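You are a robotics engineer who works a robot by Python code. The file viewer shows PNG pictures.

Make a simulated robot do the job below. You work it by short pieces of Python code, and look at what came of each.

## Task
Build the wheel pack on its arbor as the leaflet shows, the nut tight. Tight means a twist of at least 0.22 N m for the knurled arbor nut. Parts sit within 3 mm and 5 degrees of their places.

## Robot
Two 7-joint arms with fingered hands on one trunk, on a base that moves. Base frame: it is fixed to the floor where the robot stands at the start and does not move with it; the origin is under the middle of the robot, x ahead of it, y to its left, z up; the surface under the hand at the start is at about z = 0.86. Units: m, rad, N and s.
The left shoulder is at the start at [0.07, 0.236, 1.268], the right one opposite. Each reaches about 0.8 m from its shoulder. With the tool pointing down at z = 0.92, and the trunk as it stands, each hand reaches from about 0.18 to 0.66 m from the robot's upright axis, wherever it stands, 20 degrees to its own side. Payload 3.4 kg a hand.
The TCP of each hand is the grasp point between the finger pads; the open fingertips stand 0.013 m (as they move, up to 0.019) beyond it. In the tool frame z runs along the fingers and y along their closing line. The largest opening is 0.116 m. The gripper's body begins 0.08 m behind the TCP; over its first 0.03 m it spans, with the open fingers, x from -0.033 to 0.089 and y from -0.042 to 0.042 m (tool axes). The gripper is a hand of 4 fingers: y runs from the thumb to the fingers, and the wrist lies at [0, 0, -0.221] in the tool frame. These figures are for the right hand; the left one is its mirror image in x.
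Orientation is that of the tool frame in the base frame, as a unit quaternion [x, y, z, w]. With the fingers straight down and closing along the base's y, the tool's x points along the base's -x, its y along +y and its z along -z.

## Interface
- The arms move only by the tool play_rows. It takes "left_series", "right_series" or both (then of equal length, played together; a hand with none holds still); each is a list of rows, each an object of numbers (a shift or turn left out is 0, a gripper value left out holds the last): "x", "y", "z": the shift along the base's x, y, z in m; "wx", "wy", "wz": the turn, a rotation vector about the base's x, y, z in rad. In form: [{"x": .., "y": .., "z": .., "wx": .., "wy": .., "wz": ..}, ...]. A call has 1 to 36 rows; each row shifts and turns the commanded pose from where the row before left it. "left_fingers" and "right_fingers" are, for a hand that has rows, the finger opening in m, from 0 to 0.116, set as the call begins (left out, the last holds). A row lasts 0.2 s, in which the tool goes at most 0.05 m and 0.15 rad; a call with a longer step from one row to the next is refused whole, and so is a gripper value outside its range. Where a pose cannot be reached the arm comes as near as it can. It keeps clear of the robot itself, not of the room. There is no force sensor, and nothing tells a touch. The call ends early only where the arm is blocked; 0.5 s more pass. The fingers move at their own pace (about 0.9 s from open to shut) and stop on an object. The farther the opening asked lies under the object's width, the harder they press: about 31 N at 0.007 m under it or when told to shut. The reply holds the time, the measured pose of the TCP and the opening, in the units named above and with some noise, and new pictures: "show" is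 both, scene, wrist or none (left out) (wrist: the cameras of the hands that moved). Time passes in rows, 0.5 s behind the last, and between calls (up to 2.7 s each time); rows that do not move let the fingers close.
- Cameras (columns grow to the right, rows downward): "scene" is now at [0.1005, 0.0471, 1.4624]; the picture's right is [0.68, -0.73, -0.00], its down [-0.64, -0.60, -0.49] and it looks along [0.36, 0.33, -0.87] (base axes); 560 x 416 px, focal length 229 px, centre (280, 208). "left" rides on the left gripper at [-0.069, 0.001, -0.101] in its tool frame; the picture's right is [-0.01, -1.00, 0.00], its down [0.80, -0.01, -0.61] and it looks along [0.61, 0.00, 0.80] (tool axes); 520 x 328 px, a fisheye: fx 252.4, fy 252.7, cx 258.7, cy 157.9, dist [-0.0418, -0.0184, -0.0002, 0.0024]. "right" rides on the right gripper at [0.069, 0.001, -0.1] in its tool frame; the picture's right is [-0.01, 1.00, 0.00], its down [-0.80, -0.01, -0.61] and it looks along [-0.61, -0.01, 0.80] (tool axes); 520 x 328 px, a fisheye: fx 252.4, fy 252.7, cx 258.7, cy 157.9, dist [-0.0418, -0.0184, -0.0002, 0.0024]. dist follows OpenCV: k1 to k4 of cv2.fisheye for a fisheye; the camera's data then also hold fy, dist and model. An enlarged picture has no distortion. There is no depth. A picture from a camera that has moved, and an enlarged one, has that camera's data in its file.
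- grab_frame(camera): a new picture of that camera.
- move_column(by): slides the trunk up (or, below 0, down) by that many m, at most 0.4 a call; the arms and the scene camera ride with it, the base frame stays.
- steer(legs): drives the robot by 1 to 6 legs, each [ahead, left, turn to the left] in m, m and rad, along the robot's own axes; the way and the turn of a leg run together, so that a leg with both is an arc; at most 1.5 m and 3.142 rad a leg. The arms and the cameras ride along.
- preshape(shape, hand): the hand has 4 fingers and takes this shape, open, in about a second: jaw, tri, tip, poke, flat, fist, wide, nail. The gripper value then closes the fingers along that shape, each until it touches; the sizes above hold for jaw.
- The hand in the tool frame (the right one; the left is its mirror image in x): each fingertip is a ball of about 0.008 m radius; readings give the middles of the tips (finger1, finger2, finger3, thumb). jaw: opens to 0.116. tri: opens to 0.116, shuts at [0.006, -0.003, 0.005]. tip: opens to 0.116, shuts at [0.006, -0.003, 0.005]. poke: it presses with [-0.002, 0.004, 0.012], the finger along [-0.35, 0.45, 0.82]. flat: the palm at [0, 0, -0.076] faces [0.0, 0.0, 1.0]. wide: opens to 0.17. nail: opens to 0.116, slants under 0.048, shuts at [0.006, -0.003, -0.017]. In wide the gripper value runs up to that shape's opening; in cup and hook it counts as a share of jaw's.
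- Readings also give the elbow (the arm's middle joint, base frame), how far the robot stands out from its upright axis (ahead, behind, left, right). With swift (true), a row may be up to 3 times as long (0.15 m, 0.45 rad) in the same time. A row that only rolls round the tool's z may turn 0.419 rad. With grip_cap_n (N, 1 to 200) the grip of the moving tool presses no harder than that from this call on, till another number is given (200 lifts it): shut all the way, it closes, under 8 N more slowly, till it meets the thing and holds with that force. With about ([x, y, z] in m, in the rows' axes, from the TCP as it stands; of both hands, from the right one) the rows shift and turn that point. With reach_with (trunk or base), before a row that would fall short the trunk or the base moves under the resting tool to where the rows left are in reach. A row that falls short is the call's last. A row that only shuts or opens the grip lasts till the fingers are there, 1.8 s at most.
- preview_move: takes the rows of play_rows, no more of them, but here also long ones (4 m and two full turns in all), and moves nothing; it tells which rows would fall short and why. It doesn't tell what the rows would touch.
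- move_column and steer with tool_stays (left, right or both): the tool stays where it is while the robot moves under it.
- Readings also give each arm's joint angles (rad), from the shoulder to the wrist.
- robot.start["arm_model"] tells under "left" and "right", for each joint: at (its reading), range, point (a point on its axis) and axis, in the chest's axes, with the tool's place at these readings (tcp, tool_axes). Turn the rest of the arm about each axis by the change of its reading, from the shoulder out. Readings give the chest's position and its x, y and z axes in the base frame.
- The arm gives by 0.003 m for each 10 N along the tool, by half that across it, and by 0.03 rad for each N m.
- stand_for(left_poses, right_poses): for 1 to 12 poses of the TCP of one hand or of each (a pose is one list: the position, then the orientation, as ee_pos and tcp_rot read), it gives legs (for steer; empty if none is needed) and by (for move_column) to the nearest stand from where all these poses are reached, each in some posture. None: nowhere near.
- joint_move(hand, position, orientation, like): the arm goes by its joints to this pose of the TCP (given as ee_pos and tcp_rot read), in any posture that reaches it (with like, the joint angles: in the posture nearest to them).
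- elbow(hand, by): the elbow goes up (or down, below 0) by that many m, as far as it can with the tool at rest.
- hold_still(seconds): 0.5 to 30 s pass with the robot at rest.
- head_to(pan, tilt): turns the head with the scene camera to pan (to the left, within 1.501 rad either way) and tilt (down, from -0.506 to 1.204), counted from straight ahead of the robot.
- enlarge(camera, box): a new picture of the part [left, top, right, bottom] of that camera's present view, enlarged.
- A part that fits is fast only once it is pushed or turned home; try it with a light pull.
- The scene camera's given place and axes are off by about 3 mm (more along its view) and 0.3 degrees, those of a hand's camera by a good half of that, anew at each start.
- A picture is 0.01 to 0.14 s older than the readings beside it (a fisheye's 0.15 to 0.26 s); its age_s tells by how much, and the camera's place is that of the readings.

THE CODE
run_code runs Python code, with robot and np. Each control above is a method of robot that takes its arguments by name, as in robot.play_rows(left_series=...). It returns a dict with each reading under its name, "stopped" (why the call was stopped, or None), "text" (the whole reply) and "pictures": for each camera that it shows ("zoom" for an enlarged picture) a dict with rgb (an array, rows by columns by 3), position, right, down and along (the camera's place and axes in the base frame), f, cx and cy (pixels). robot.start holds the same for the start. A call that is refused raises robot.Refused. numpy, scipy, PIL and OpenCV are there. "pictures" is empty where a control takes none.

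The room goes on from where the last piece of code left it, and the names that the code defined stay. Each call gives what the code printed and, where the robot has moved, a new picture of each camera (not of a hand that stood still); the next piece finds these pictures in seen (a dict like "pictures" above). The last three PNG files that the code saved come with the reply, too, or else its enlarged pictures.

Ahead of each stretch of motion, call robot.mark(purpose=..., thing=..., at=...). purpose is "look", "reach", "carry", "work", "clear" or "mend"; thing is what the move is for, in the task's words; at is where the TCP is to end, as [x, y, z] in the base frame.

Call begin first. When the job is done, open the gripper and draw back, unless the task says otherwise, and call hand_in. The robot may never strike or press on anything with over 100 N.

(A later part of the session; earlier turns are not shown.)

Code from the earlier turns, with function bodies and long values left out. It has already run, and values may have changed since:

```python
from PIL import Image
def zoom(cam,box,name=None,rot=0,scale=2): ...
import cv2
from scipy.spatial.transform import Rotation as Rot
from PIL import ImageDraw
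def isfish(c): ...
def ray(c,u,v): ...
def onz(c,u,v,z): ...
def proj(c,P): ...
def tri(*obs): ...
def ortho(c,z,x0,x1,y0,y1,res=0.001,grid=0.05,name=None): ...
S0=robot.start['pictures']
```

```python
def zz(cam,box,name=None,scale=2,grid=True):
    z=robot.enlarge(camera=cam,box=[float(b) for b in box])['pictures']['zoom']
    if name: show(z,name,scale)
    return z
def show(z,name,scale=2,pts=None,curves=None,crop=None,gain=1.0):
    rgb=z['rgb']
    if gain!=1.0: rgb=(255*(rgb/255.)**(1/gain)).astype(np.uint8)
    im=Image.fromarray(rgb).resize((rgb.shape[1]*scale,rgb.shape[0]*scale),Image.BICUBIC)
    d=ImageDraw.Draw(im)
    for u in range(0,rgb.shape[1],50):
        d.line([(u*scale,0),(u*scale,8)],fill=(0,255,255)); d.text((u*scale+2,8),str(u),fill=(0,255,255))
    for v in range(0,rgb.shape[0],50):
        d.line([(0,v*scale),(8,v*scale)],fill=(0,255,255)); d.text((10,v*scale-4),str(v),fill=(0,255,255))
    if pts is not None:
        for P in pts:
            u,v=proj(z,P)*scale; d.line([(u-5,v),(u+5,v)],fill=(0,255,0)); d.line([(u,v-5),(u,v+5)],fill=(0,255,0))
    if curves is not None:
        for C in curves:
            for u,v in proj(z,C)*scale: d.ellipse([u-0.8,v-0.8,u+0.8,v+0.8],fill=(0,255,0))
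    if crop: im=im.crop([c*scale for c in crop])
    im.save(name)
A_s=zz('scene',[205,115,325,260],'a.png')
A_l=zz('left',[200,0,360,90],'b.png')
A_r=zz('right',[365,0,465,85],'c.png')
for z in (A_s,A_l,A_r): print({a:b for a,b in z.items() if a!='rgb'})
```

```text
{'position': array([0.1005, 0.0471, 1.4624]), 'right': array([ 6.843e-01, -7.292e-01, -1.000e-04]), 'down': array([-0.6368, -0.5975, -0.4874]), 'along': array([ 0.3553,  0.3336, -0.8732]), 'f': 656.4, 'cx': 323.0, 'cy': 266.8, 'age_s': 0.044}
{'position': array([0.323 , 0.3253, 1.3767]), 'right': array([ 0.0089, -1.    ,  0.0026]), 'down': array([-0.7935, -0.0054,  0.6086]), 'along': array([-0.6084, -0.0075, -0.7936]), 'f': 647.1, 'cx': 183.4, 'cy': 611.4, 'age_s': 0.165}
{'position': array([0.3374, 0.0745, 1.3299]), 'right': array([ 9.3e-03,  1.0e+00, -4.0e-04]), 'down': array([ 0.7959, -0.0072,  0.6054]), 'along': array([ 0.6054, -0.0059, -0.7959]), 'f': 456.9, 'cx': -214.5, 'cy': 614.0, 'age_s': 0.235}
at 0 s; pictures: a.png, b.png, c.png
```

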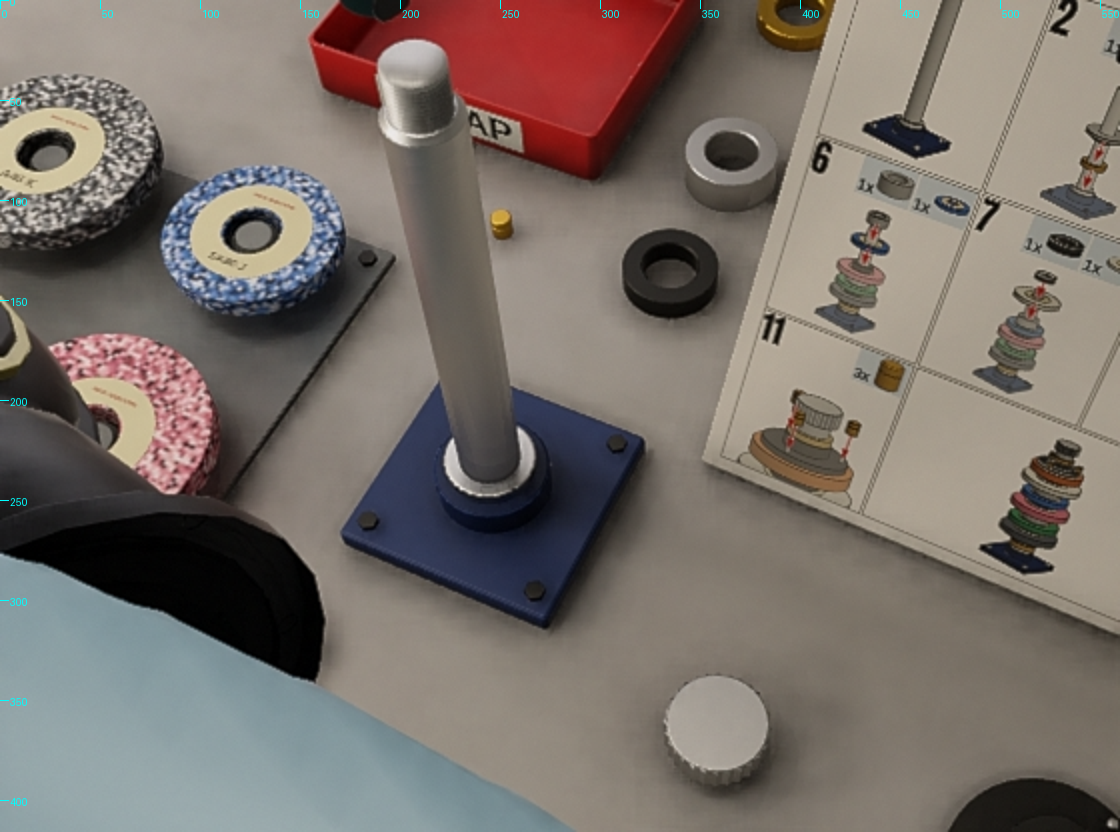

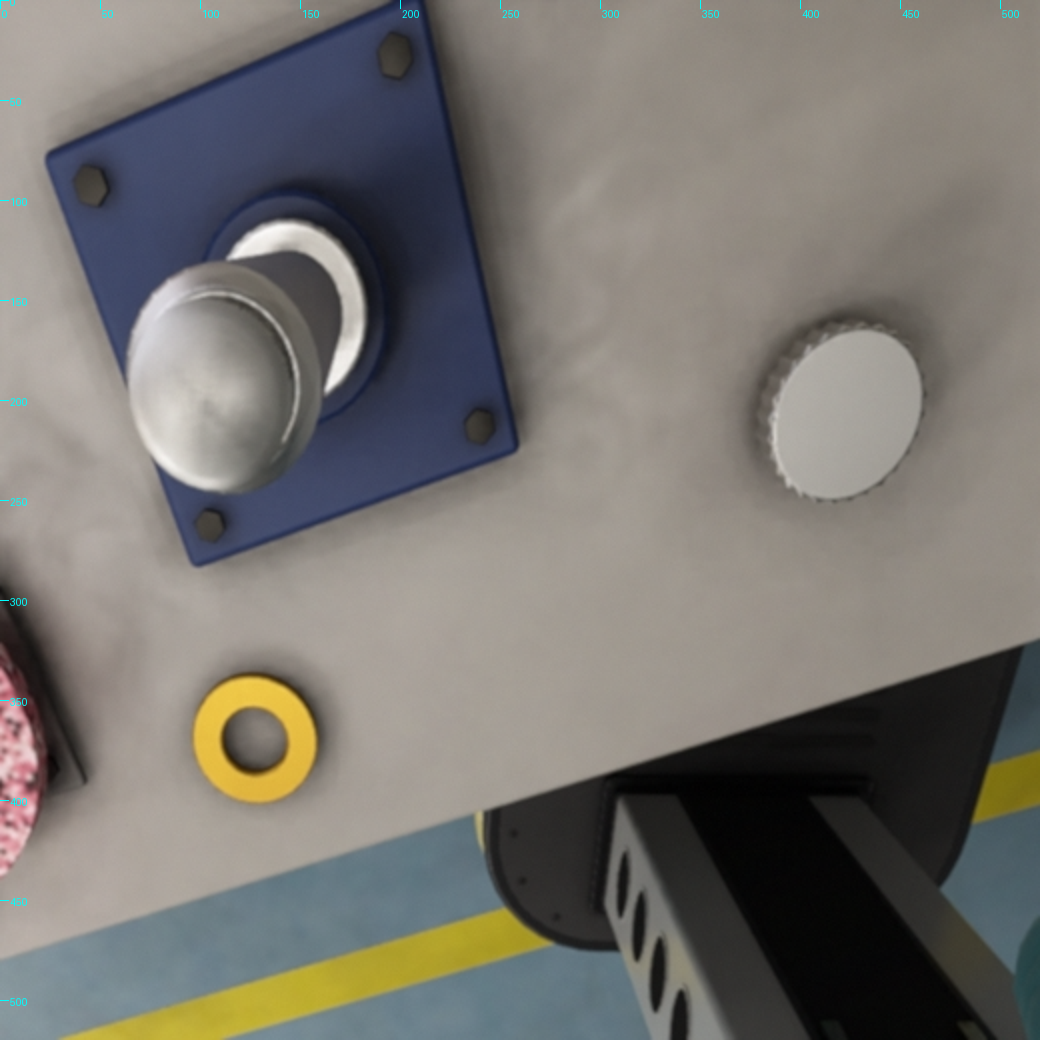

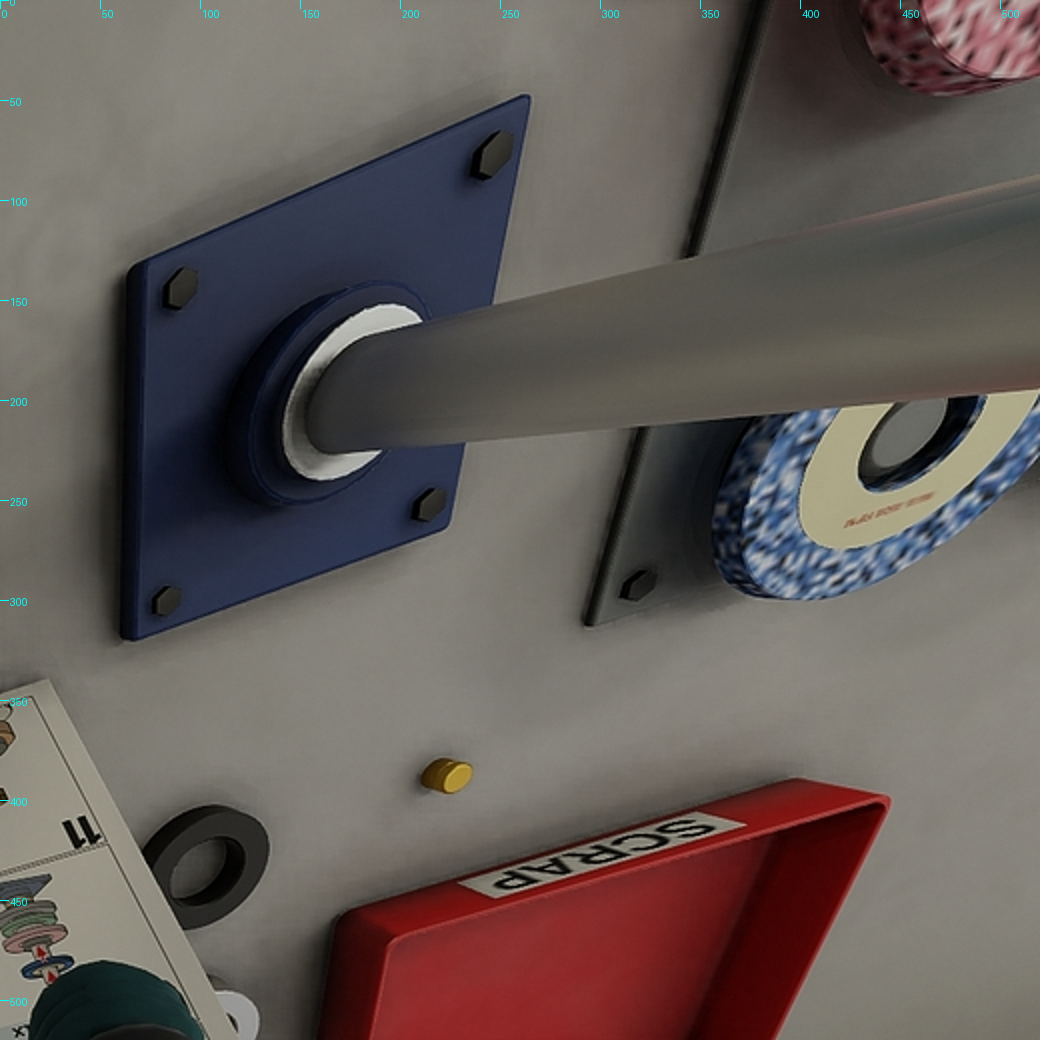

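```python
h=lambda c,u,v:(c,u/2,v/2)
for n,o in {
 'bolt near-left':[h(A_s,368,520),h(A_l,210,524),h(A_r,495,154)],
 'bolt near-right':[h(A_s,534,590),h(A_l,480,426),h(A_r,183,289)],
 'bolt far-right':[h(A_s,617,442),h(A_l,396,56),h(A_r,169,601)],
 'bolt far-left':[h(A_l,90,186),h(A_r,432,504)],
 'top':[h(A_s,413,63),h(A_l,212,400)],
 'nut':[h(A_s,717,722),h(A_l,847,414)],
 'cap':[h(A_s,501,217),h(A_r,457,776)],
 'collar':[h(A_s,489,460),h(A_l,290,312),h(A_r,358,392)],
 }.items():
    P,e=tri(*o); print(n,P.round(4),np.round(e,4))
    if len(o)==3: print('    l+r',tri(*o[1:]))
```

```text
bolt near-left [0.2437 0.3755 0.8845] [0.0013 0.0009 0.0017]
    l+r (array([0.24235794, 0.37681672, 0.880217  ]), [0.0005691786170317517, 0.0005691786170317184])
bolt near-right [0.2733 0.2859 0.8852] [0.0011 0.0009 0.0011]
    l+r (array([0.27242134, 0.28647641, 0.88201622]), [0.00014415608120587012, 0.0001441560812059324])
bolt far-right [0.3625 0.3151 0.8868] [0.0017 0.0011 0.0018]
    l+r (array([0.36202372, 0.31599778, 0.88221818]), [0.0004641437274312941, 0.00046414372743124])
bolt far-left [0.3322 0.407  0.8796] [0.0006 0.0006]
top [0.3038 0.3465 1.1542] [0.0008 0.0008]
nut [0.2793 0.172  0.8995] [0.001 0.001]
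cap [0.4273 0.4672 0.8892] [0.0028 0.0028]
collar [0.3029 0.346  0.9059] [0.001  0.001  0.0017]
    l+r (array([0.30230823, 0.34676265, 0.90352183]), [0.0011410480166434472, 0.001141048016643579])
at 0 s; pictures: none, as the robot has not moved
```

```python
a=zz('scene',[0,0,230,170],'a.png')
b=zz('left',[0,60,130,200],'b.png')
c=zz('right',[100,0,260,120],'c.png')
```

```text
at 0 s; pictures: a.png, b.png, c.png
```

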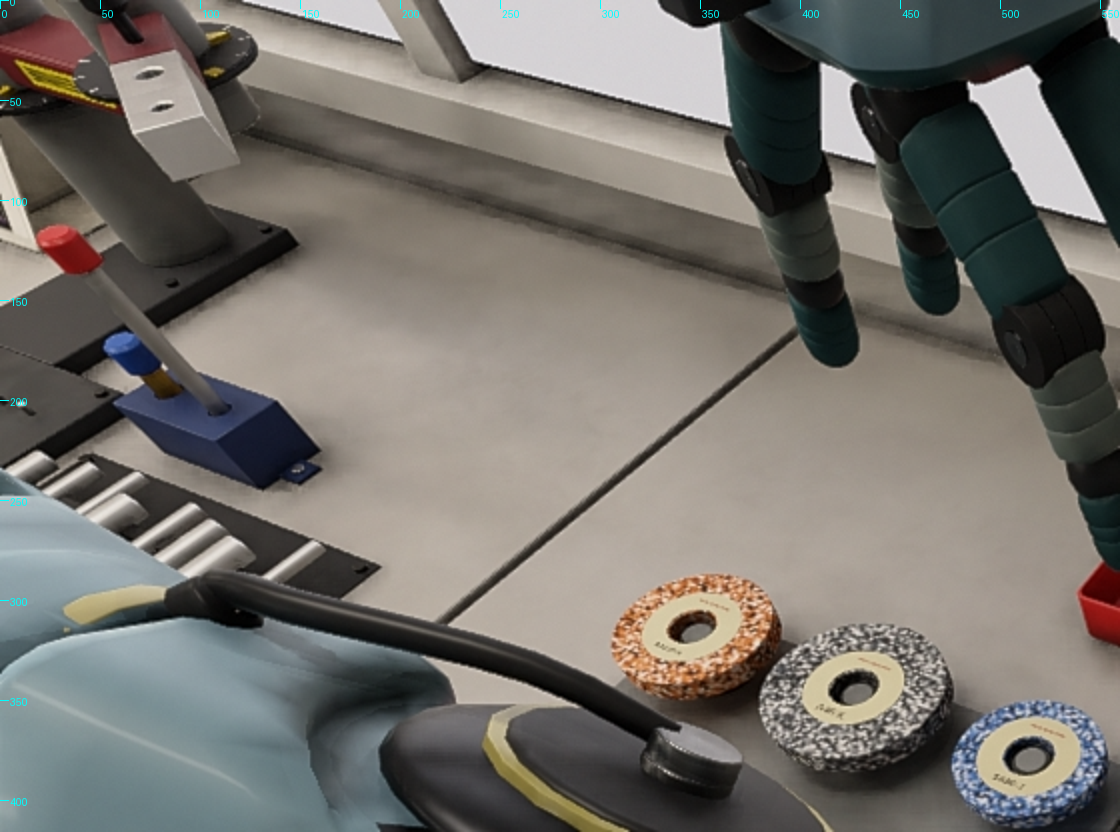

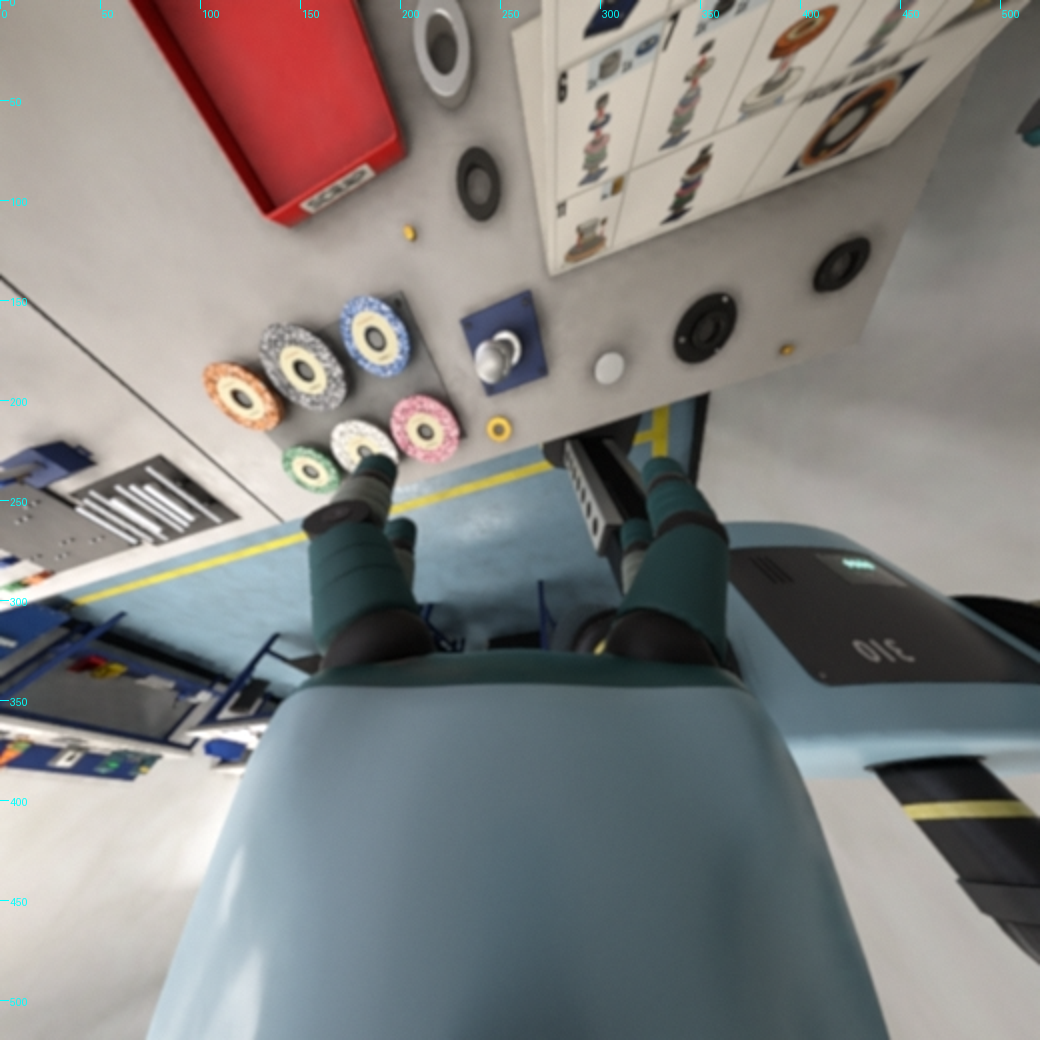

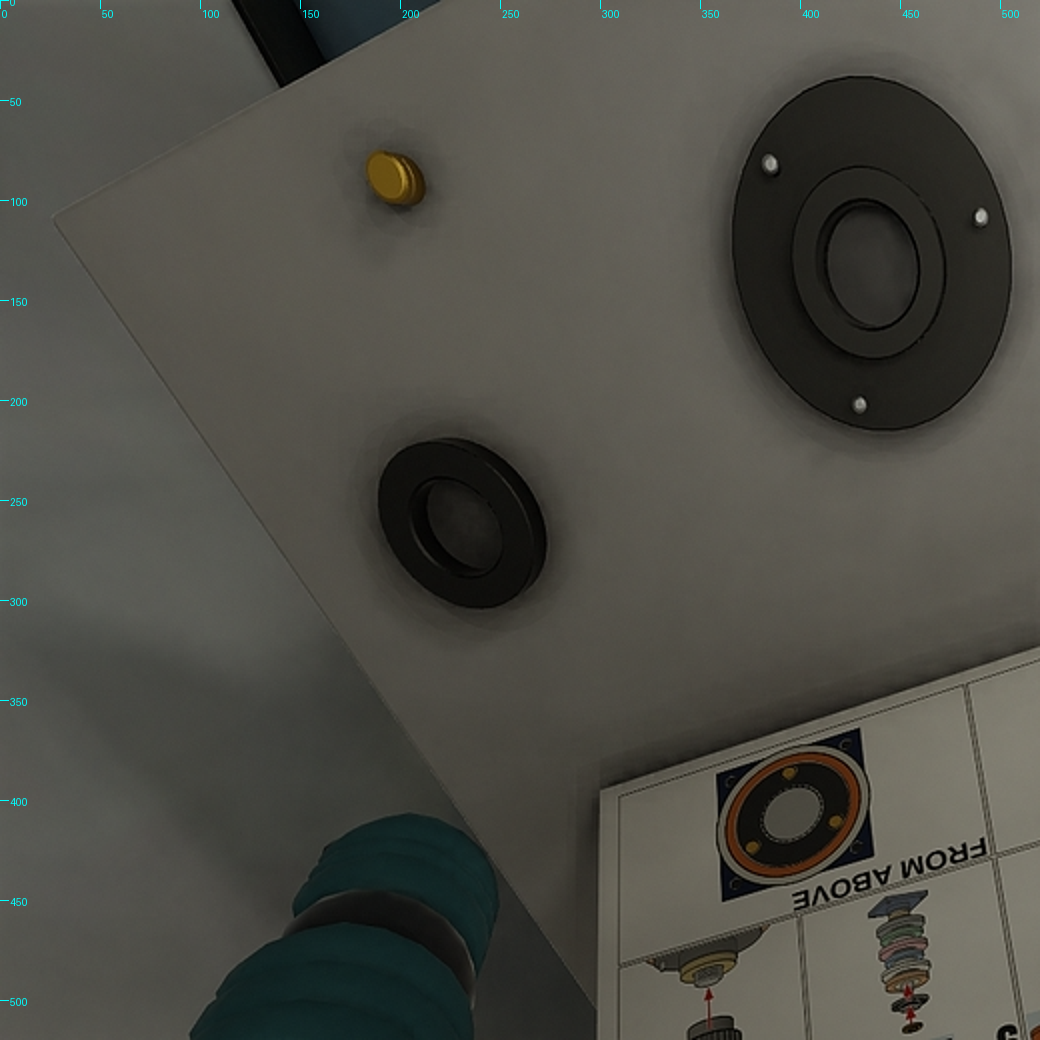

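```python
W_s=zz('scene',[120,112,240,202],'a.png')
W_l=zz('left',[75,5,205,110],'b.png')
W_r=zz('right',[420,0,520,70],'c.png')
for n,o in {'TL':[(S0['scene'],320,89)],'TR':[(S0['scene'],520,147),(S0['right'],166,239)],'BL':[(S0['scene'],290,194),(S0['right'],368,33)],'BR':[(S0['scene'],432,253),(S0['right'],166,84)]}.items():
    if len(o)>1: print(n,tri(*o))
```

```text
TR (array([ 0.65388233, -0.07354969,  1.12652207]), [0.004303901048700005, 0.004303901048699841])
BL (array([0.38863934, 0.27557223, 0.88842241]), [0.0016441489050463703, 0.0016441489050461249])
BR (array([ 0.48564188, -0.10069299,  0.91327831]), [0.004430657909280404, 0.004430657909280384])
at 0 s; pictures: a.png, b.png, c.png
```

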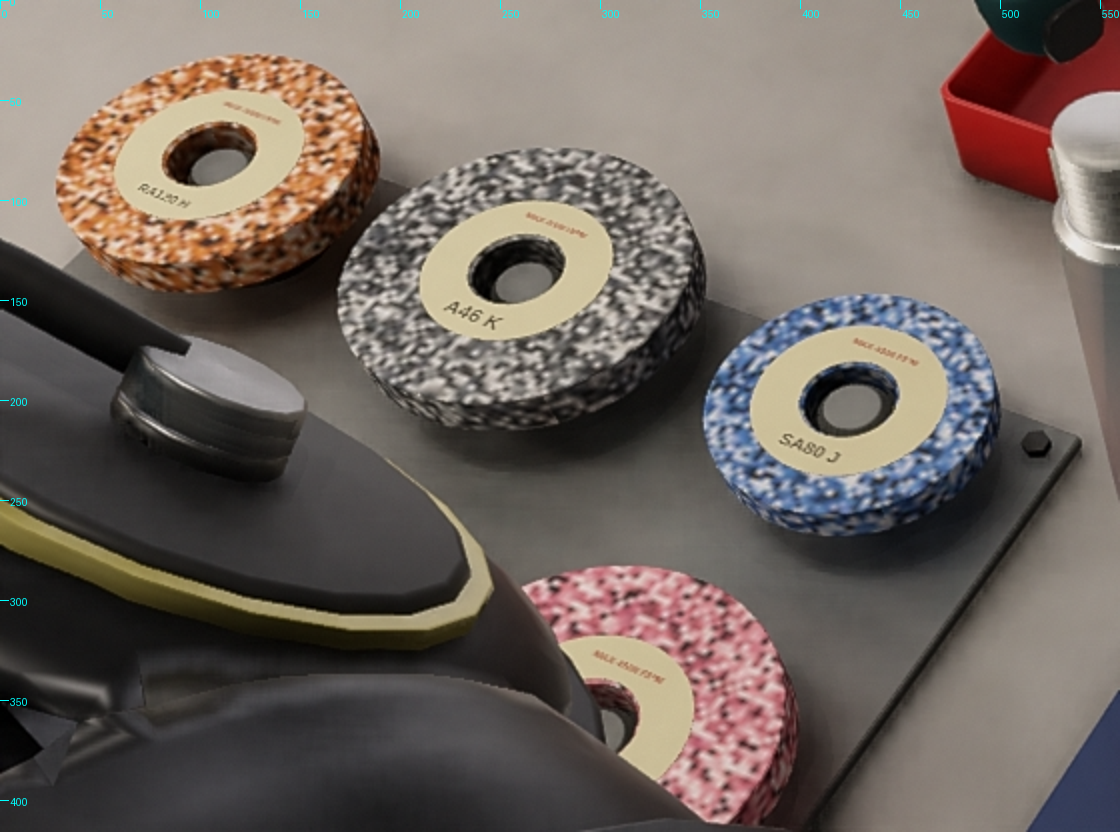

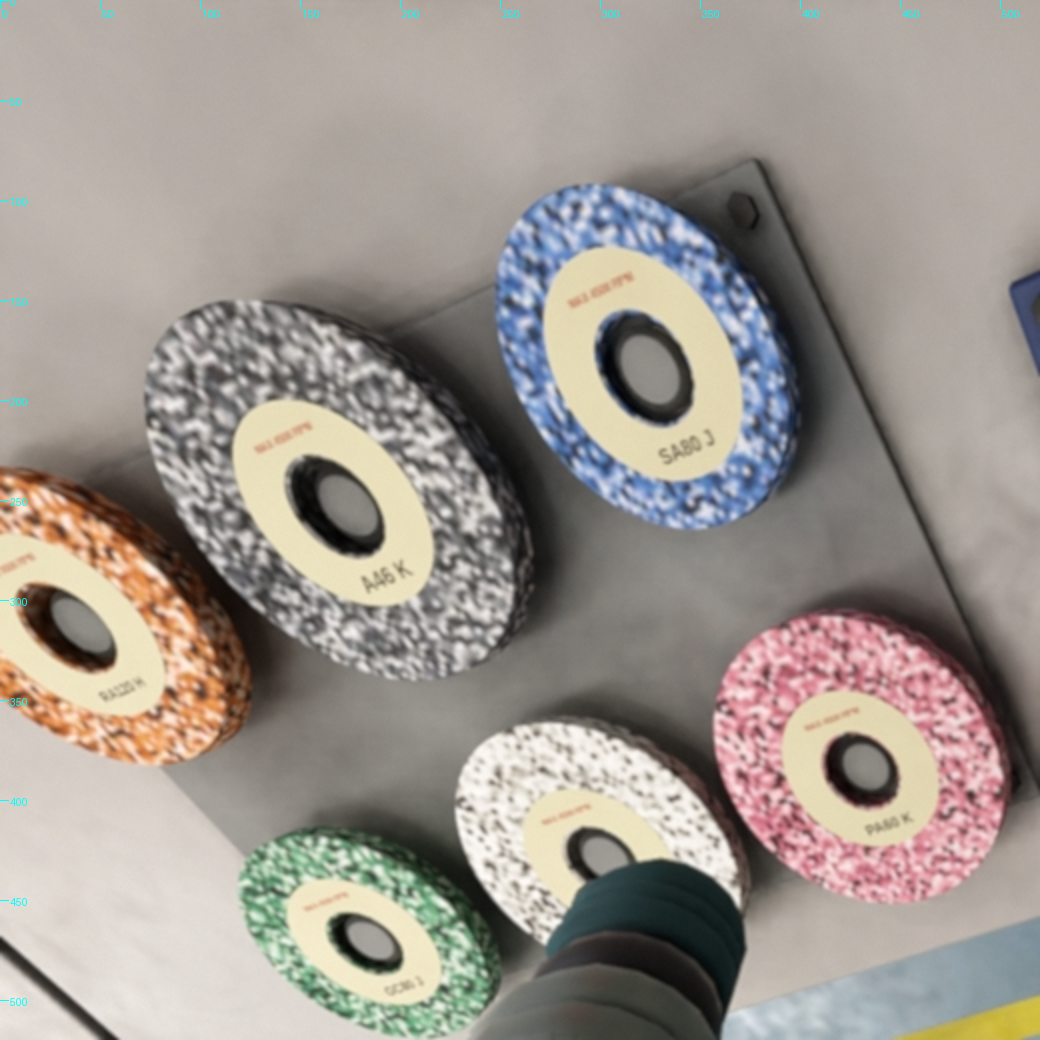

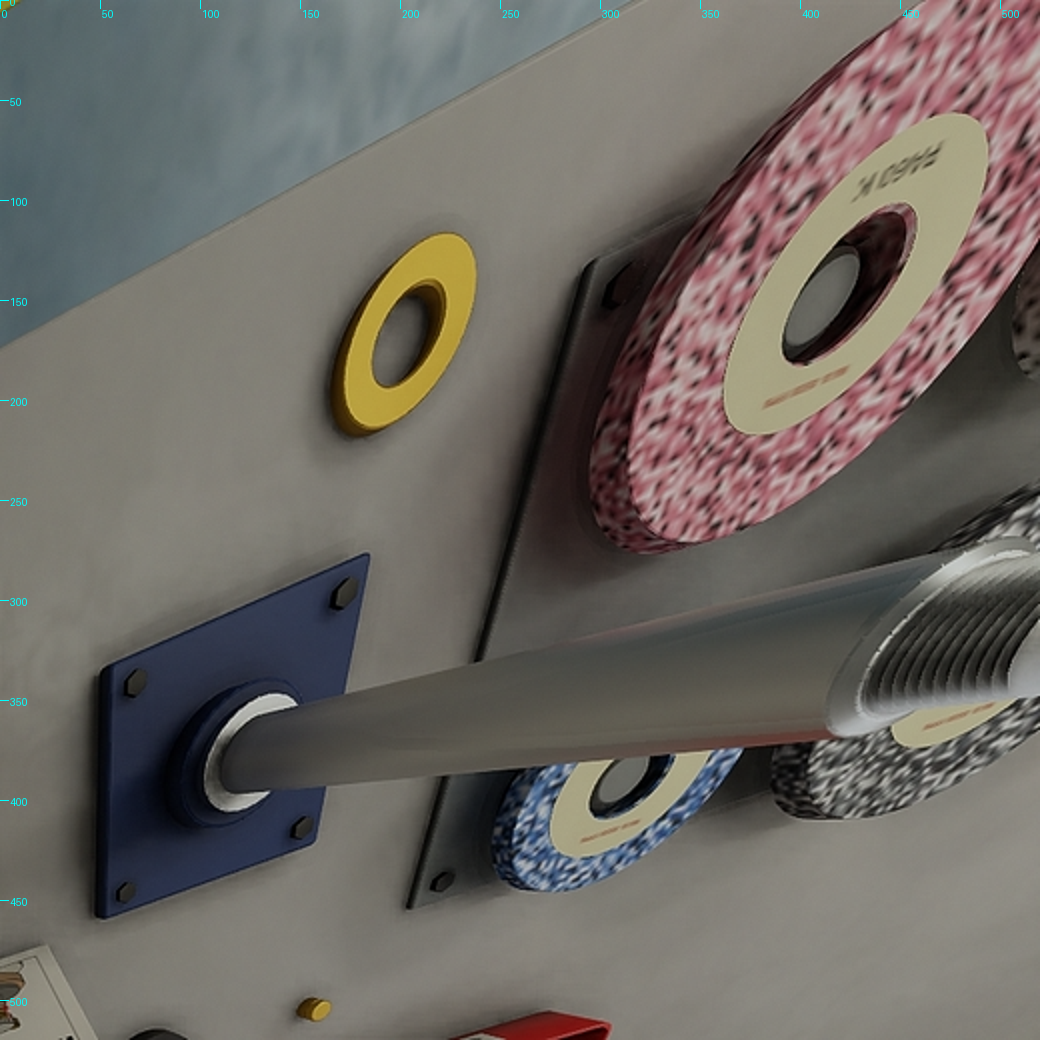

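```python
from scipy.optimize import least_squares
from scipy import ndimage as ndi
def circ(C,r,n=90,nrm=None):
    a=np.linspace(0,2*np.pi,n,endpoint=False)
    if nrm is None: e1,e2=np.array([1.,0,0]),np.array([0,1.,0])
    else:
        nrm=np.asarray(nrm,float);nrm=nrm/np.linalg.norm(nrm);e1=np.cross([0,1,0],nrm);e1/=np.linalg.norm(e1);e2=np.cross(nrm,e1)
    return np.asarray(C)+r*(np.outer(np.cos(a),e1)+np.outer(np.sin(a),e2))
def onzs(c,uv,z): return np.array([onz(c,u,v,z) for u,v in uv])
def fitcirc2(P):
    A=np.c_[2*P[:,:2],np.ones(len(P))];s=np.linalg.lstsq(A,(P[:,:2]**2).sum(1),rcond=None)[0]
    x0=[s[0],s[1],np.sqrt(s[2]+s[0]**2+s[1]**2)]
    r=least_squares(lambda x:np.hypot(P[:,0]-x[0],P[:,1]-x[1])-x[2],x0,loss='cauchy',f_scale=0.0004)
    return r.x,np.median(abs(r.fun))
def blob(c,seed,tol=22):
    lab=cv2.cvtColor(cv2.GaussianBlur(c['rgb'],(0,0),0.7),cv2.COLOR_RGB2LAB).astype(float)
    u,v=int(seed[0]),int(seed[1]);ref=lab[v-1:v+2,u-1:u+2].mean((0,1))
    m=np.linalg.norm((lab-ref)*[0.7,2,2],axis=2)<tol
    m=ndi.binary_opening(m,iterations=1)
    L,n=ndi.label(m);m=L==L[v,u]
    cs,hi=cv2.findContours(m.astype(np.uint8),cv2.RETR_EXTERNAL,cv2.CHAIN_APPROX_NONE)
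    return max(cs,key=len)[:,0,:].astype(float)+0.5
def fit3(obs,z0):
    # obs: list of (cam, uv edge points); horizontal circle
    D=[(np.array(c['position']),np.array([ray(c,u,v) for u,v in uv])) for c,uv in obs]
    def pts(z): return np.vstack([p+d*((z-p[2])/d[:,2])[:,None] for p,d in D])
    x,_=fitcirc2(pts(z0))
    def f(x):
        P=pts(x[2]);return np.hypot(P[:,0]-x[0],P[:,1]-x[1])-x[3]
    r=least_squares(f,[x[0],x[1],z0,x[2]],loss='cauchy',f_scale=0.0006)
    return r.x.round(4),round(float(np.median(abs(r.fun))),5)
seeds={'orange':[(W_s,(140,75)),(W_l,(60,330))],'grey':[(W_s,(290,135)),(W_l,(205,270))],'blue':[(W_s,(462,200)),(W_l,(355,190))],'pink':[(W_s,(335,360)),(W_l,(458,385)),(W_r,(385,150))],'green':[(W_l,(210,480))],'white':[(W_l,(272,420))]}
seeds['orange'][1]=(W_l,(72,320))
for n,o in seeds.items():
    obs=[(c,blob(c,s)) for c,s in o]
    print(n,[fitcirc2(onzs(c,uv,0.915))[0].round(4) for c,uv in obs], fit3(obs,0.915) if len(obs)>1 else '')
ortho(W_l,0.915,0.0,0.4,0.4,0.9,res=0.0005,name='a.png')
```

```text
orange [array([0.2279, 0.8093, 0.0333]), array([0.2288, 0.8054, 0.0326])] (array([0.2285, 0.805 , 0.9172, 0.0337]), 0.00146)
grey [array([0.2715, 0.678 , 0.0331]), array([0.2716, 0.6759, 0.0326])] (array([0.2716, 0.6742, 0.9175, 0.0326]), 0.00039)
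blue [array([0.314 , 0.544 , 0.0325]), array([0.3146, 0.5445, 0.0321])] (array([0.3145, 0.5452, 0.9136, 0.0324]), 0.00023)
pink [array([0.1751, 0.4993, 0.0327]), array([0.1749, 0.5003, 0.0325]), array([0.1747, 0.4955, 0.0326])] (array([0.1722, 0.5028, 0.9078, 0.0331]), 0.00036)
green [array([0.091 , 0.7574, 0.0327])] 
white [array([0.1333, 0.6282, 0.0334])]
at 0 s; pictures: a.png
```

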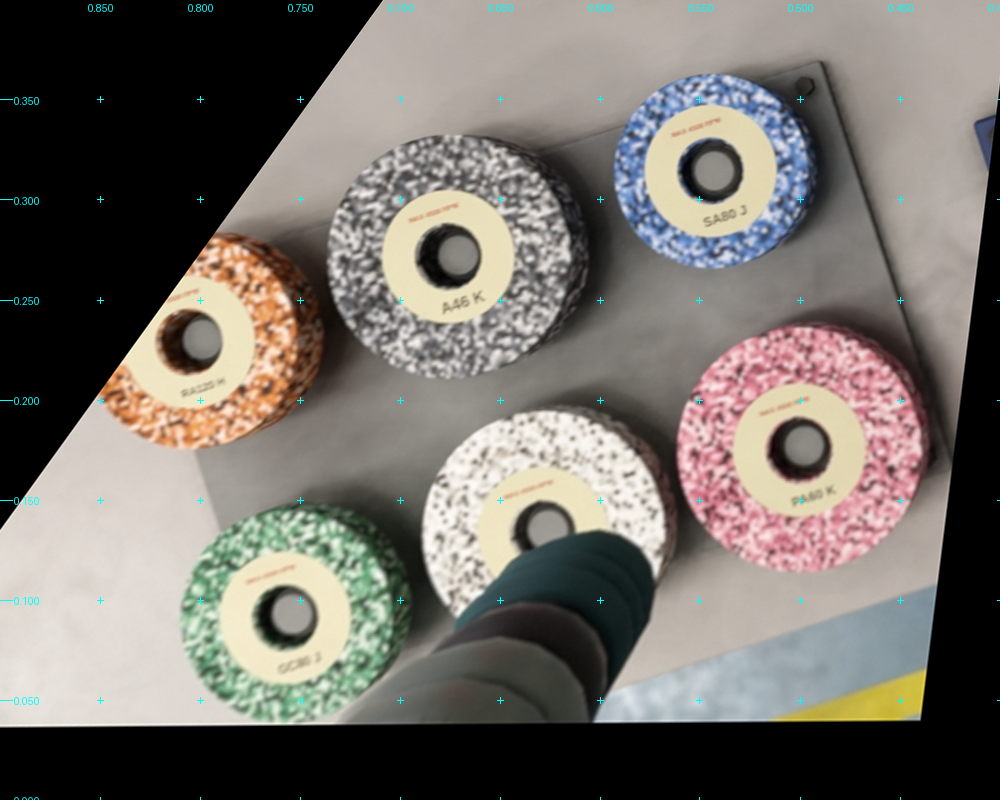

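```python
AB=0.3207
U=np.array([np.cos(AB),np.sin(AB),0]);V=np.array([-np.sin(AB),np.cos(AB),0]);Z=np.array([0,0,1.])
def uv(P): return np.array([np.dot(P,U),np.dot(P,V),P[2]]).round(4)
def xy(u,v,z): return u*U+v*V+z*Z
AM=robot.start['arm_model']
def fk(hand,q):
    m=AM[hand];R=np.eye(3);t=np.zeros(3);pts=[];axs=[]
    for i in range(7):
        a=np.array(m['axis'][i]);a/=np.linalg.norm(a);p=np.array(m['point'][i])
        pts.append(R@p+t);axs.append(R@a)
        Ri=Rot.from_rotvec(a*(q[i]-m['at'][i])).as_matrix()
        t=R@(p-Ri@p)+t;R=R@Ri
    return R@np.array(m['tcp'])+t,R@np.array(m['tool_axes']).T,np.array(pts),np.array(axs)
def toolR(hand,az,th):
    # fingers point horizontally toward azimuth az (base frame), tilted th from straight down, camera on the upper/far side
    f=np.array([np.cos(az),np.sin(az),0])
    z=np.sin(th)*f-np.cos(th)*Z; cam=np.cos(th)*f+np.sin(th)*Z
    x=cam if hand=='right' else -cam
    return np.c_[x,np.cross(z,x),z]
def pose7(p,R): return [float(a) for a in list(p)+list(Rot.from_matrix(R).as_quat())]
for hand in ('left','right'):
    p,R,pts,axs=fk(hand,AM[hand]['at'])
    print(hand,[round(float(np.linalg.norm(pts[i+1]-pts[i])),3) for i in range(6)],np.linalg.norm(pts[3]-pts[1]),np.linalg.norm(pts[5]-pts[3]))
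    print(fk(hand,np.zeros(7))[2].round(3),fk(hand,np.zeros(7))[1].round(2))
for u in (0.81,0.9,1.0,1.1):
    R=toolR('left',AB-0.3,np.radians(55))
    try:
        r=robot.stand_for(left_poses=[pose7(xy(u,0.225,0.895),R)]);print(u,r['text'])
    except Exception as e: print(e)
a=zz('scene',[330,300,420,380],None);show(a,'a.png',gain=1.8)
a=zz('scene',[400,0,540,125],None);show(a,'b.png',gain=1.3)
```

```text
left [0.067, 0.082, 0.194, 0.101, 0.206, 0.055] 0.27496454316875113 0.3048473880485119
[[ 0.068  0.167  0.   ]
 [ 0.068  0.234  0.   ]
 [ 0.068  0.234 -0.082]
 [ 0.097  0.235 -0.273]
 [ 0.068  0.235 -0.37 ]
 [ 0.069  0.235 -0.576]
 [ 0.069  0.235 -0.631]] [[ 0.  1.  0.]
 [ 1. -0.  0.]
 [ 0.  0. -1.]]
right [0.067, 0.082, 0.194, 0.101, 0.206, 0.055] 0.2749880361033913 0.30489330920831964
[[ 0.068 -0.171  0.   ]
 [ 0.068 -0.238 -0.   ]
 [ 0.068 -0.238 -0.082]
 [ 0.097 -0.238 -0.274]
 [ 0.068 -0.237 -0.371]
 [ 0.069 -0.237 -0.577]
 [ 0.069 -0.237 -0.632]] [[-0.  1.  0.]
 [ 1.  0.  0.]
 [ 0.  0. -1.]]
0.81 legs: [[0.075, 0.0, 0.0]]
by: -0.1
0.9 legs: [[0.15, 0.075, 0.0]]
by: -0.1
1.0 legs: [[0.15, 0.15, 0.0], [0.0, 0.0, -0.262]]
by: -0.2
1.1 legs: None
by: None
at 0 s; pictures: scene, a.png, b.png
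```

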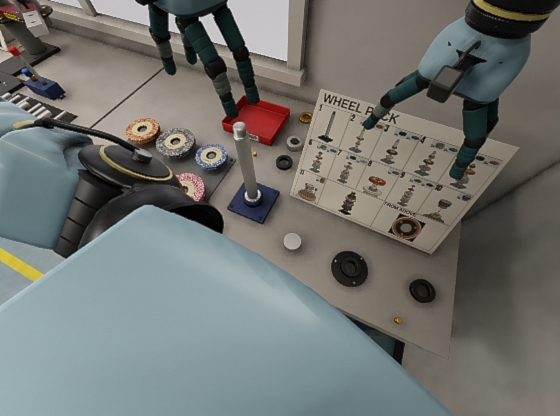

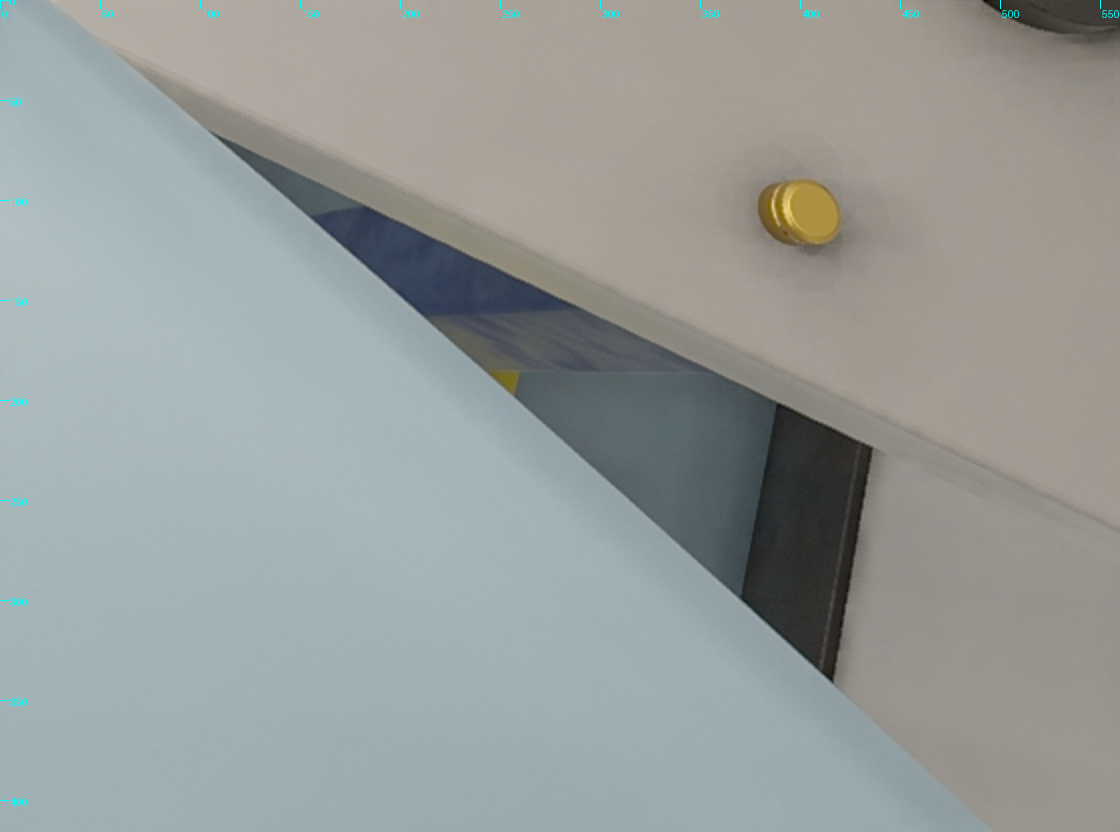

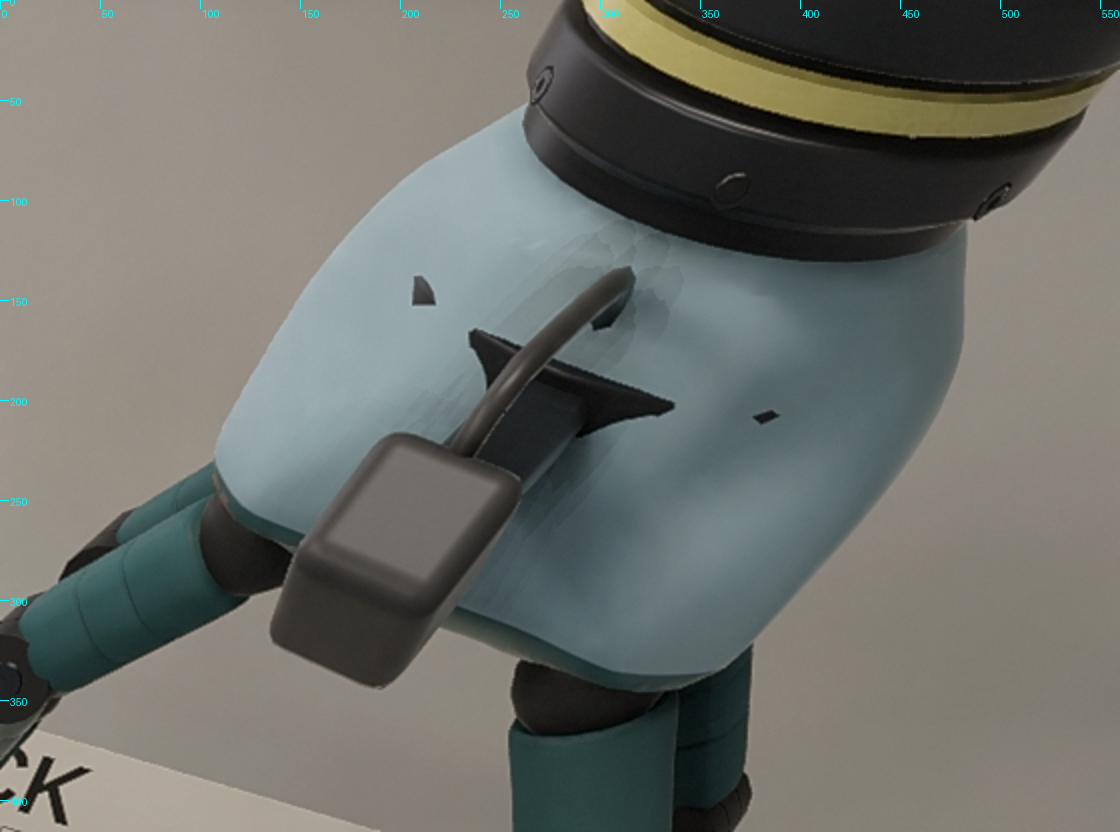

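```python
sc=S0['scene']
for n,(u,v,z) in {'ring':(306,117,0.88),'silver':(293.5,141.5,0.895),'black1':(284,161,0.884),'cap1':(254.5,153.5,0.884),'tray NR':(271.3,138.6,0.905),'tray FR':(290.5,108.6,0.905),'tray NL':(222,121.6,0.905),'tray FL':(245,95.5,0.905),'tray NRb':(271,146.5,0.87),'wall':(300,100,0.87),'leafBL':(290,194,0.875),'leafBR':(432,253,0.875),'corner':(449,358,0.87),'flange':(350,268,0.875),'black2':(423,290,0.884),'cap2':(398,320,0.884)}.items():
    P=onz(sc,u,v,z);print(n,P.round(3),uv(P))
for z in (1.08,1.10,1.12,1.14): print(z,uv(onz(sc,320,89,z)),uv(onz(sc,520,147,z)))
def ik(hand,p,R,q0,n=60,lim=0.08):
    q=np.array(q0,float);lo,hi=np.array(AM[hand]['range']).T;lo=lo+lim;hi=hi-lim
    for i in range(n):
        pp,RR,pts,axs=fk(hand,q)
        e=np.r_[p-pp,0.3*Rot.from_matrix(R@RR.T).as_rotvec()]
        if np.linalg.norm(e)<3e-4: return q,True
        J=np.r_[np.cross(axs,pp-pts).T,0.3*axs.T]
        w=np.ones(7)
        for k in range(3):
            Jw=J*w;dq=w*(Jw.T@np.linalg.solve(Jw@Jw.T+1e-4*np.eye(6),e))
            bad=((q+dq<lo)&(q<=lo+1e-6))|((q+dq>hi)&(q>=hi-1e-6))
            if not bad.any():break
            w[bad]=0
        dq*=min(1,0.35/max(abs(dq).max(),1e-9))
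        q=np.clip(q+dq,lo,hi)
    return q,False
def chest(bx,by,hd,zc=1.268): return np.array([bx,by,zc]),Rot.from_euler('z',hd).as_matrix()
def toC(ch,p,R): return ch[1].T@(p-ch[0]),ch[1].T@R
def segd(a,b,c,d):
    t=np.linspace(0,1,25)[:,None];P=a+t*(b-a);s=np.clip((P-c)@(d-c)/((d-c)@(d-c)),0,1)[:,None]
    return np.linalg.norm(P-(c+s*(d-c)),axis=1).min()
ARB=np.array([0.3028,0.3465,0.]);ZT=1.154
def armpts(hand,q,ch):
    p,R,pts,_=fk(hand,q);return (pts@ch[1].T+ch[0]),ch[1]@p+ch[0]
def test(hand,ch,p,R,q0):
    q,ok=ik(hand,*toC(ch,p,R),q0)
    P,t=armpts(hand,q,ch)
    d=min(segd(P[1],P[3],ARB+0.87*Z,ARB+ZT*Z),segd(P[3],P[5],ARB+0.87*Z,ARB+ZT*Z))
    return ok,q.round(2),round(d,3),uv(P[3]).round(2),round(float(np.linalg.norm(P[5]-P[1])),3)
th=np.radians(57)
for (bu,bv,hd,zc) in [(0.08,0.25,0.0,1.268),(0.10,0.33,-0.2,1.268),(0.08,0.42,-0.4,1.268)]:
    b=xy(bu,bv,0);ch=chest(b[0],b[1],hd,zc);print('stand',bu,bv,hd,zc)
    q0=[0.6,0.8,-0.5,1.8,0,0.5,-1.5]
    print(' ring',test('left',ch,xy(0.80,0.22,0.895),toolR('left',AB-0.35,th),q0))
    for az in (-0.8,-1.3,-1.8):
      for z in (1.20,0.925): print(' arb',az,z,test('left',ch,ARB+z*Z,toolR('left',AB+az,th),q0))
```

```text
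ring [0.689 0.466 0.88 ] [0.8006 0.2249 0.88  ]
silver [0.551 0.407 0.895] [0.6512 0.2127 0.895 ]
black1 [0.473 0.379 0.884] [0.5685 0.2105 0.884 ]
cap1 [0.43  0.473 0.884] [0.5567 0.3133 0.884 ]
tray NR [0.502 0.464 0.905] [0.6226 0.2821 0.905 ]
tray FR [0.659 0.519 0.905] [0.7894 0.2844 0.905 ]
tray NL [0.442 0.649 0.905] [0.6241 0.4765 0.905 ]
tray FL [0.596 0.697 0.905] [0.7859 0.4737 0.905 ]
tray NRb [0.499 0.464 0.87 ] [0.6202 0.2834 0.87  ]
wall [0.76  0.555 0.87 ] [0.8961 0.2876 0.87  ]
leafBL [0.396 0.283 0.875] [0.4649 0.1435 0.875 ]
leafBR [ 0.515 -0.116  0.875] [ 0.4528 -0.2722  0.875 ]
corner [ 0.321 -0.249  0.87 ] [ 0.2257 -0.3376  0.87  ]
flange [0.334 0.02  0.875] [ 0.3231 -0.0863  0.875 ]
black2 [ 0.407 -0.139  0.884] [ 0.3423 -0.2597  0.884 ]
cap2 [ 0.307 -0.127  0.884] [ 0.251  -0.2174  0.884 ]
1.08 [0.6828 0.1589 1.08  ] [ 0.6729 -0.3213  1.08  ]
1.1 [0.6529 0.1513 1.1   ] [ 0.6435 -0.3038  1.1   ]
1.12 [0.6229 0.1436 1.12  ] [ 0.614  -0.2863  1.12  ]
1.14 [0.593 0.136 1.14 ] [ 0.5846 -0.2689  1.14  ]
stand 0.08 0.25 0.0 1.268
 ring (False, array([ 1.46,  0.48, -2.18,  1.18, -2.78,  0.58,  0.23]), np.float64(0.223), array([0.49, 0.47, 1.22]), 0.512)
 arb -0.8 1.2 (False, array([ 2.05,  0.7 , -1.33,  2.43, -1.68,  1.49, -0.22]), np.float64(0.27), array([0.46, 0.54, 1.38]), 0.255)
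 arb -0.8 0.925 (False, array([ 1.05,  0.89, -2.31,  2.43, -0.65, -1.28, -2.92]), np.float64(0.184), array([0.43, 0.59, 1.16]), 0.255)
 arb -1.3 1.2 (False, array([ 1.58,  1.36, -1.18,  2.43, -1.21,  0.93, -1.52]), np.float64(0.267), array([0.38, 0.67, 1.28]), 0.255)
 arb -1.3 0.925 (True, array([-0.46,  1.11, -0.52,  2.41, -2.65,  0.35, -1.54]), np.float64(0.186), array([0.26, 0.69, 1.14]), 0.26)
 arb -1.8 1.2 (False, array([ 0.93,  1.42, -0.68,  2.43, -0.89,  0.96, -2.19]), np.float64(0.254), array([0.36, 0.69, 1.25]), 0.255)
 arb -1.8 0.925 (True, array([-0.04,  1.15, -0.67,  2.19, -1.42,  0.65, -2.75]), np.float64(0.186), array([0.31, 0.68, 1.14]), 0.316)
stand 0.1 0.33 -0.2 1.268
 ring (False, array([ 1.59,  0.42, -2.49,  1.34, -2.78,  0.74,  0.62]), np.float64(0.228), array([0.55, 0.46, 1.25]), 0.488)
 arb -0.8 1.2 (False, array([ 2.14,  0.32, -1.43,  2.43, -1.77,  1.74,  0.32]), np.float64(0.254), array([0.5 , 0.44, 1.42]), 0.255)
 arb -0.8 0.925 (True, array([ 0.93,  0.68, -2.18,  2.42, -0.51, -1.61, -2.92]), np.float64(0.184), array([0.5 , 0.55, 1.12]), 0.26)
 arb -1.3 1.2 (False, array([ 1.86,  1.04, -1.31,  2.43, -1.53,  1.1 , -0.86]), np.float64(0.265), array([0.52, 0.62, 1.32]), 0.255)
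 arb -1.3 0.925 (False, array([-0.73,  0.57, -0.36,  2.43, -2.78,  0.56, -1.83]), np.float64(0.184), array([0.23, 0.69, 1.07]), 0.256)
 arb -1.8 1.2 (False, array([ 1.35,  1.34, -1.06,  2.43, -1.07,  0.88, -1.87]), np.float64(0.258), array([0.48, 0.68, 1.26]), 0.255)
 arb -1.8 0.925 (True, array([ 0.02,  1.18, -0.86,  2.3 , -1.87,  0.38, -2.24]), np.float64(0.186), array([0.42, 0.7 , 1.15]), 0.289)
stand 0.08 0.42 -0.4 1.268
 ring (False, array([ 1.55,  0.49, -2.49,  1.25, -2.78,  0.76,  0.69]), np.float64(0.231), array([0.55, 0.47, 1.24]), 0.502)
 arb -0.8 1.2 (False, array([ 1.91,  0.41, -1.47,  2.43, -2.04,  1.89,  0.31]), np.float64(0.235), array([0.52, 0.45, 1.36]), 0.255)
 arb -0.8 0.925 (True, array([ 0.89,  0.62, -1.96,  2.3 , -0.35, -1.67, -2.91]), np.float64(0.183), array([0.51, 0.54, 1.11]), 0.29)
 arb -1.3 1.2 (False, array([ 1.69,  0.91, -1.24,  2.43, -1.89,  1.28, -0.56]), np.float64(0.245), array([0.56, 0.58, 1.3 ]), 0.255)
 arb -1.3 0.925 (True, array([-0.75, -0.08, -0.23,  2.38, -2.78,  0.8 , -2.27]), np.float64(0.186), array([0.14, 0.64, 1.05]), 0.27)
 arb -1.8 1.2 (False, array([ 1.32,  1.29, -1.04,  2.43, -1.38,  0.84, -1.54]), np.float64(0.249), array([0.53, 0.68, 1.26]), 0.255)
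 arb -1.8 0.925 (True, array([ 0.14,  1.12, -0.92,  2.24, -2.27,  0.36, -1.74]), np.float64(0.186), array([0.47, 0.7 , 1.13]), 0.303)
at 0 s; pictures: none, as the robot has not moved
```

```python
for hand in ('left','right'): print(fk(hand,np.zeros(7))[3].round(2))
```

```text
[[ 0. -1. -0.]
 [ 1. -0.  0.]
 [-0. -0.  1.]
 [-0. -1. -0.]
 [-0. -0.  1.]
 [-0. -1. -0.]
 [-0. -0.  1.]]
[[ 0. -1. -0.]
 [-1.  0. -0.]
 [ 0.  0. -1.]
 [-0. -1. -0.]
 [ 0.  0. -1.]
 [ 0. -1. -0.]
 [ 0.  0. -1.]]
at 0 s; pictures: none, as the robot has not moved
```

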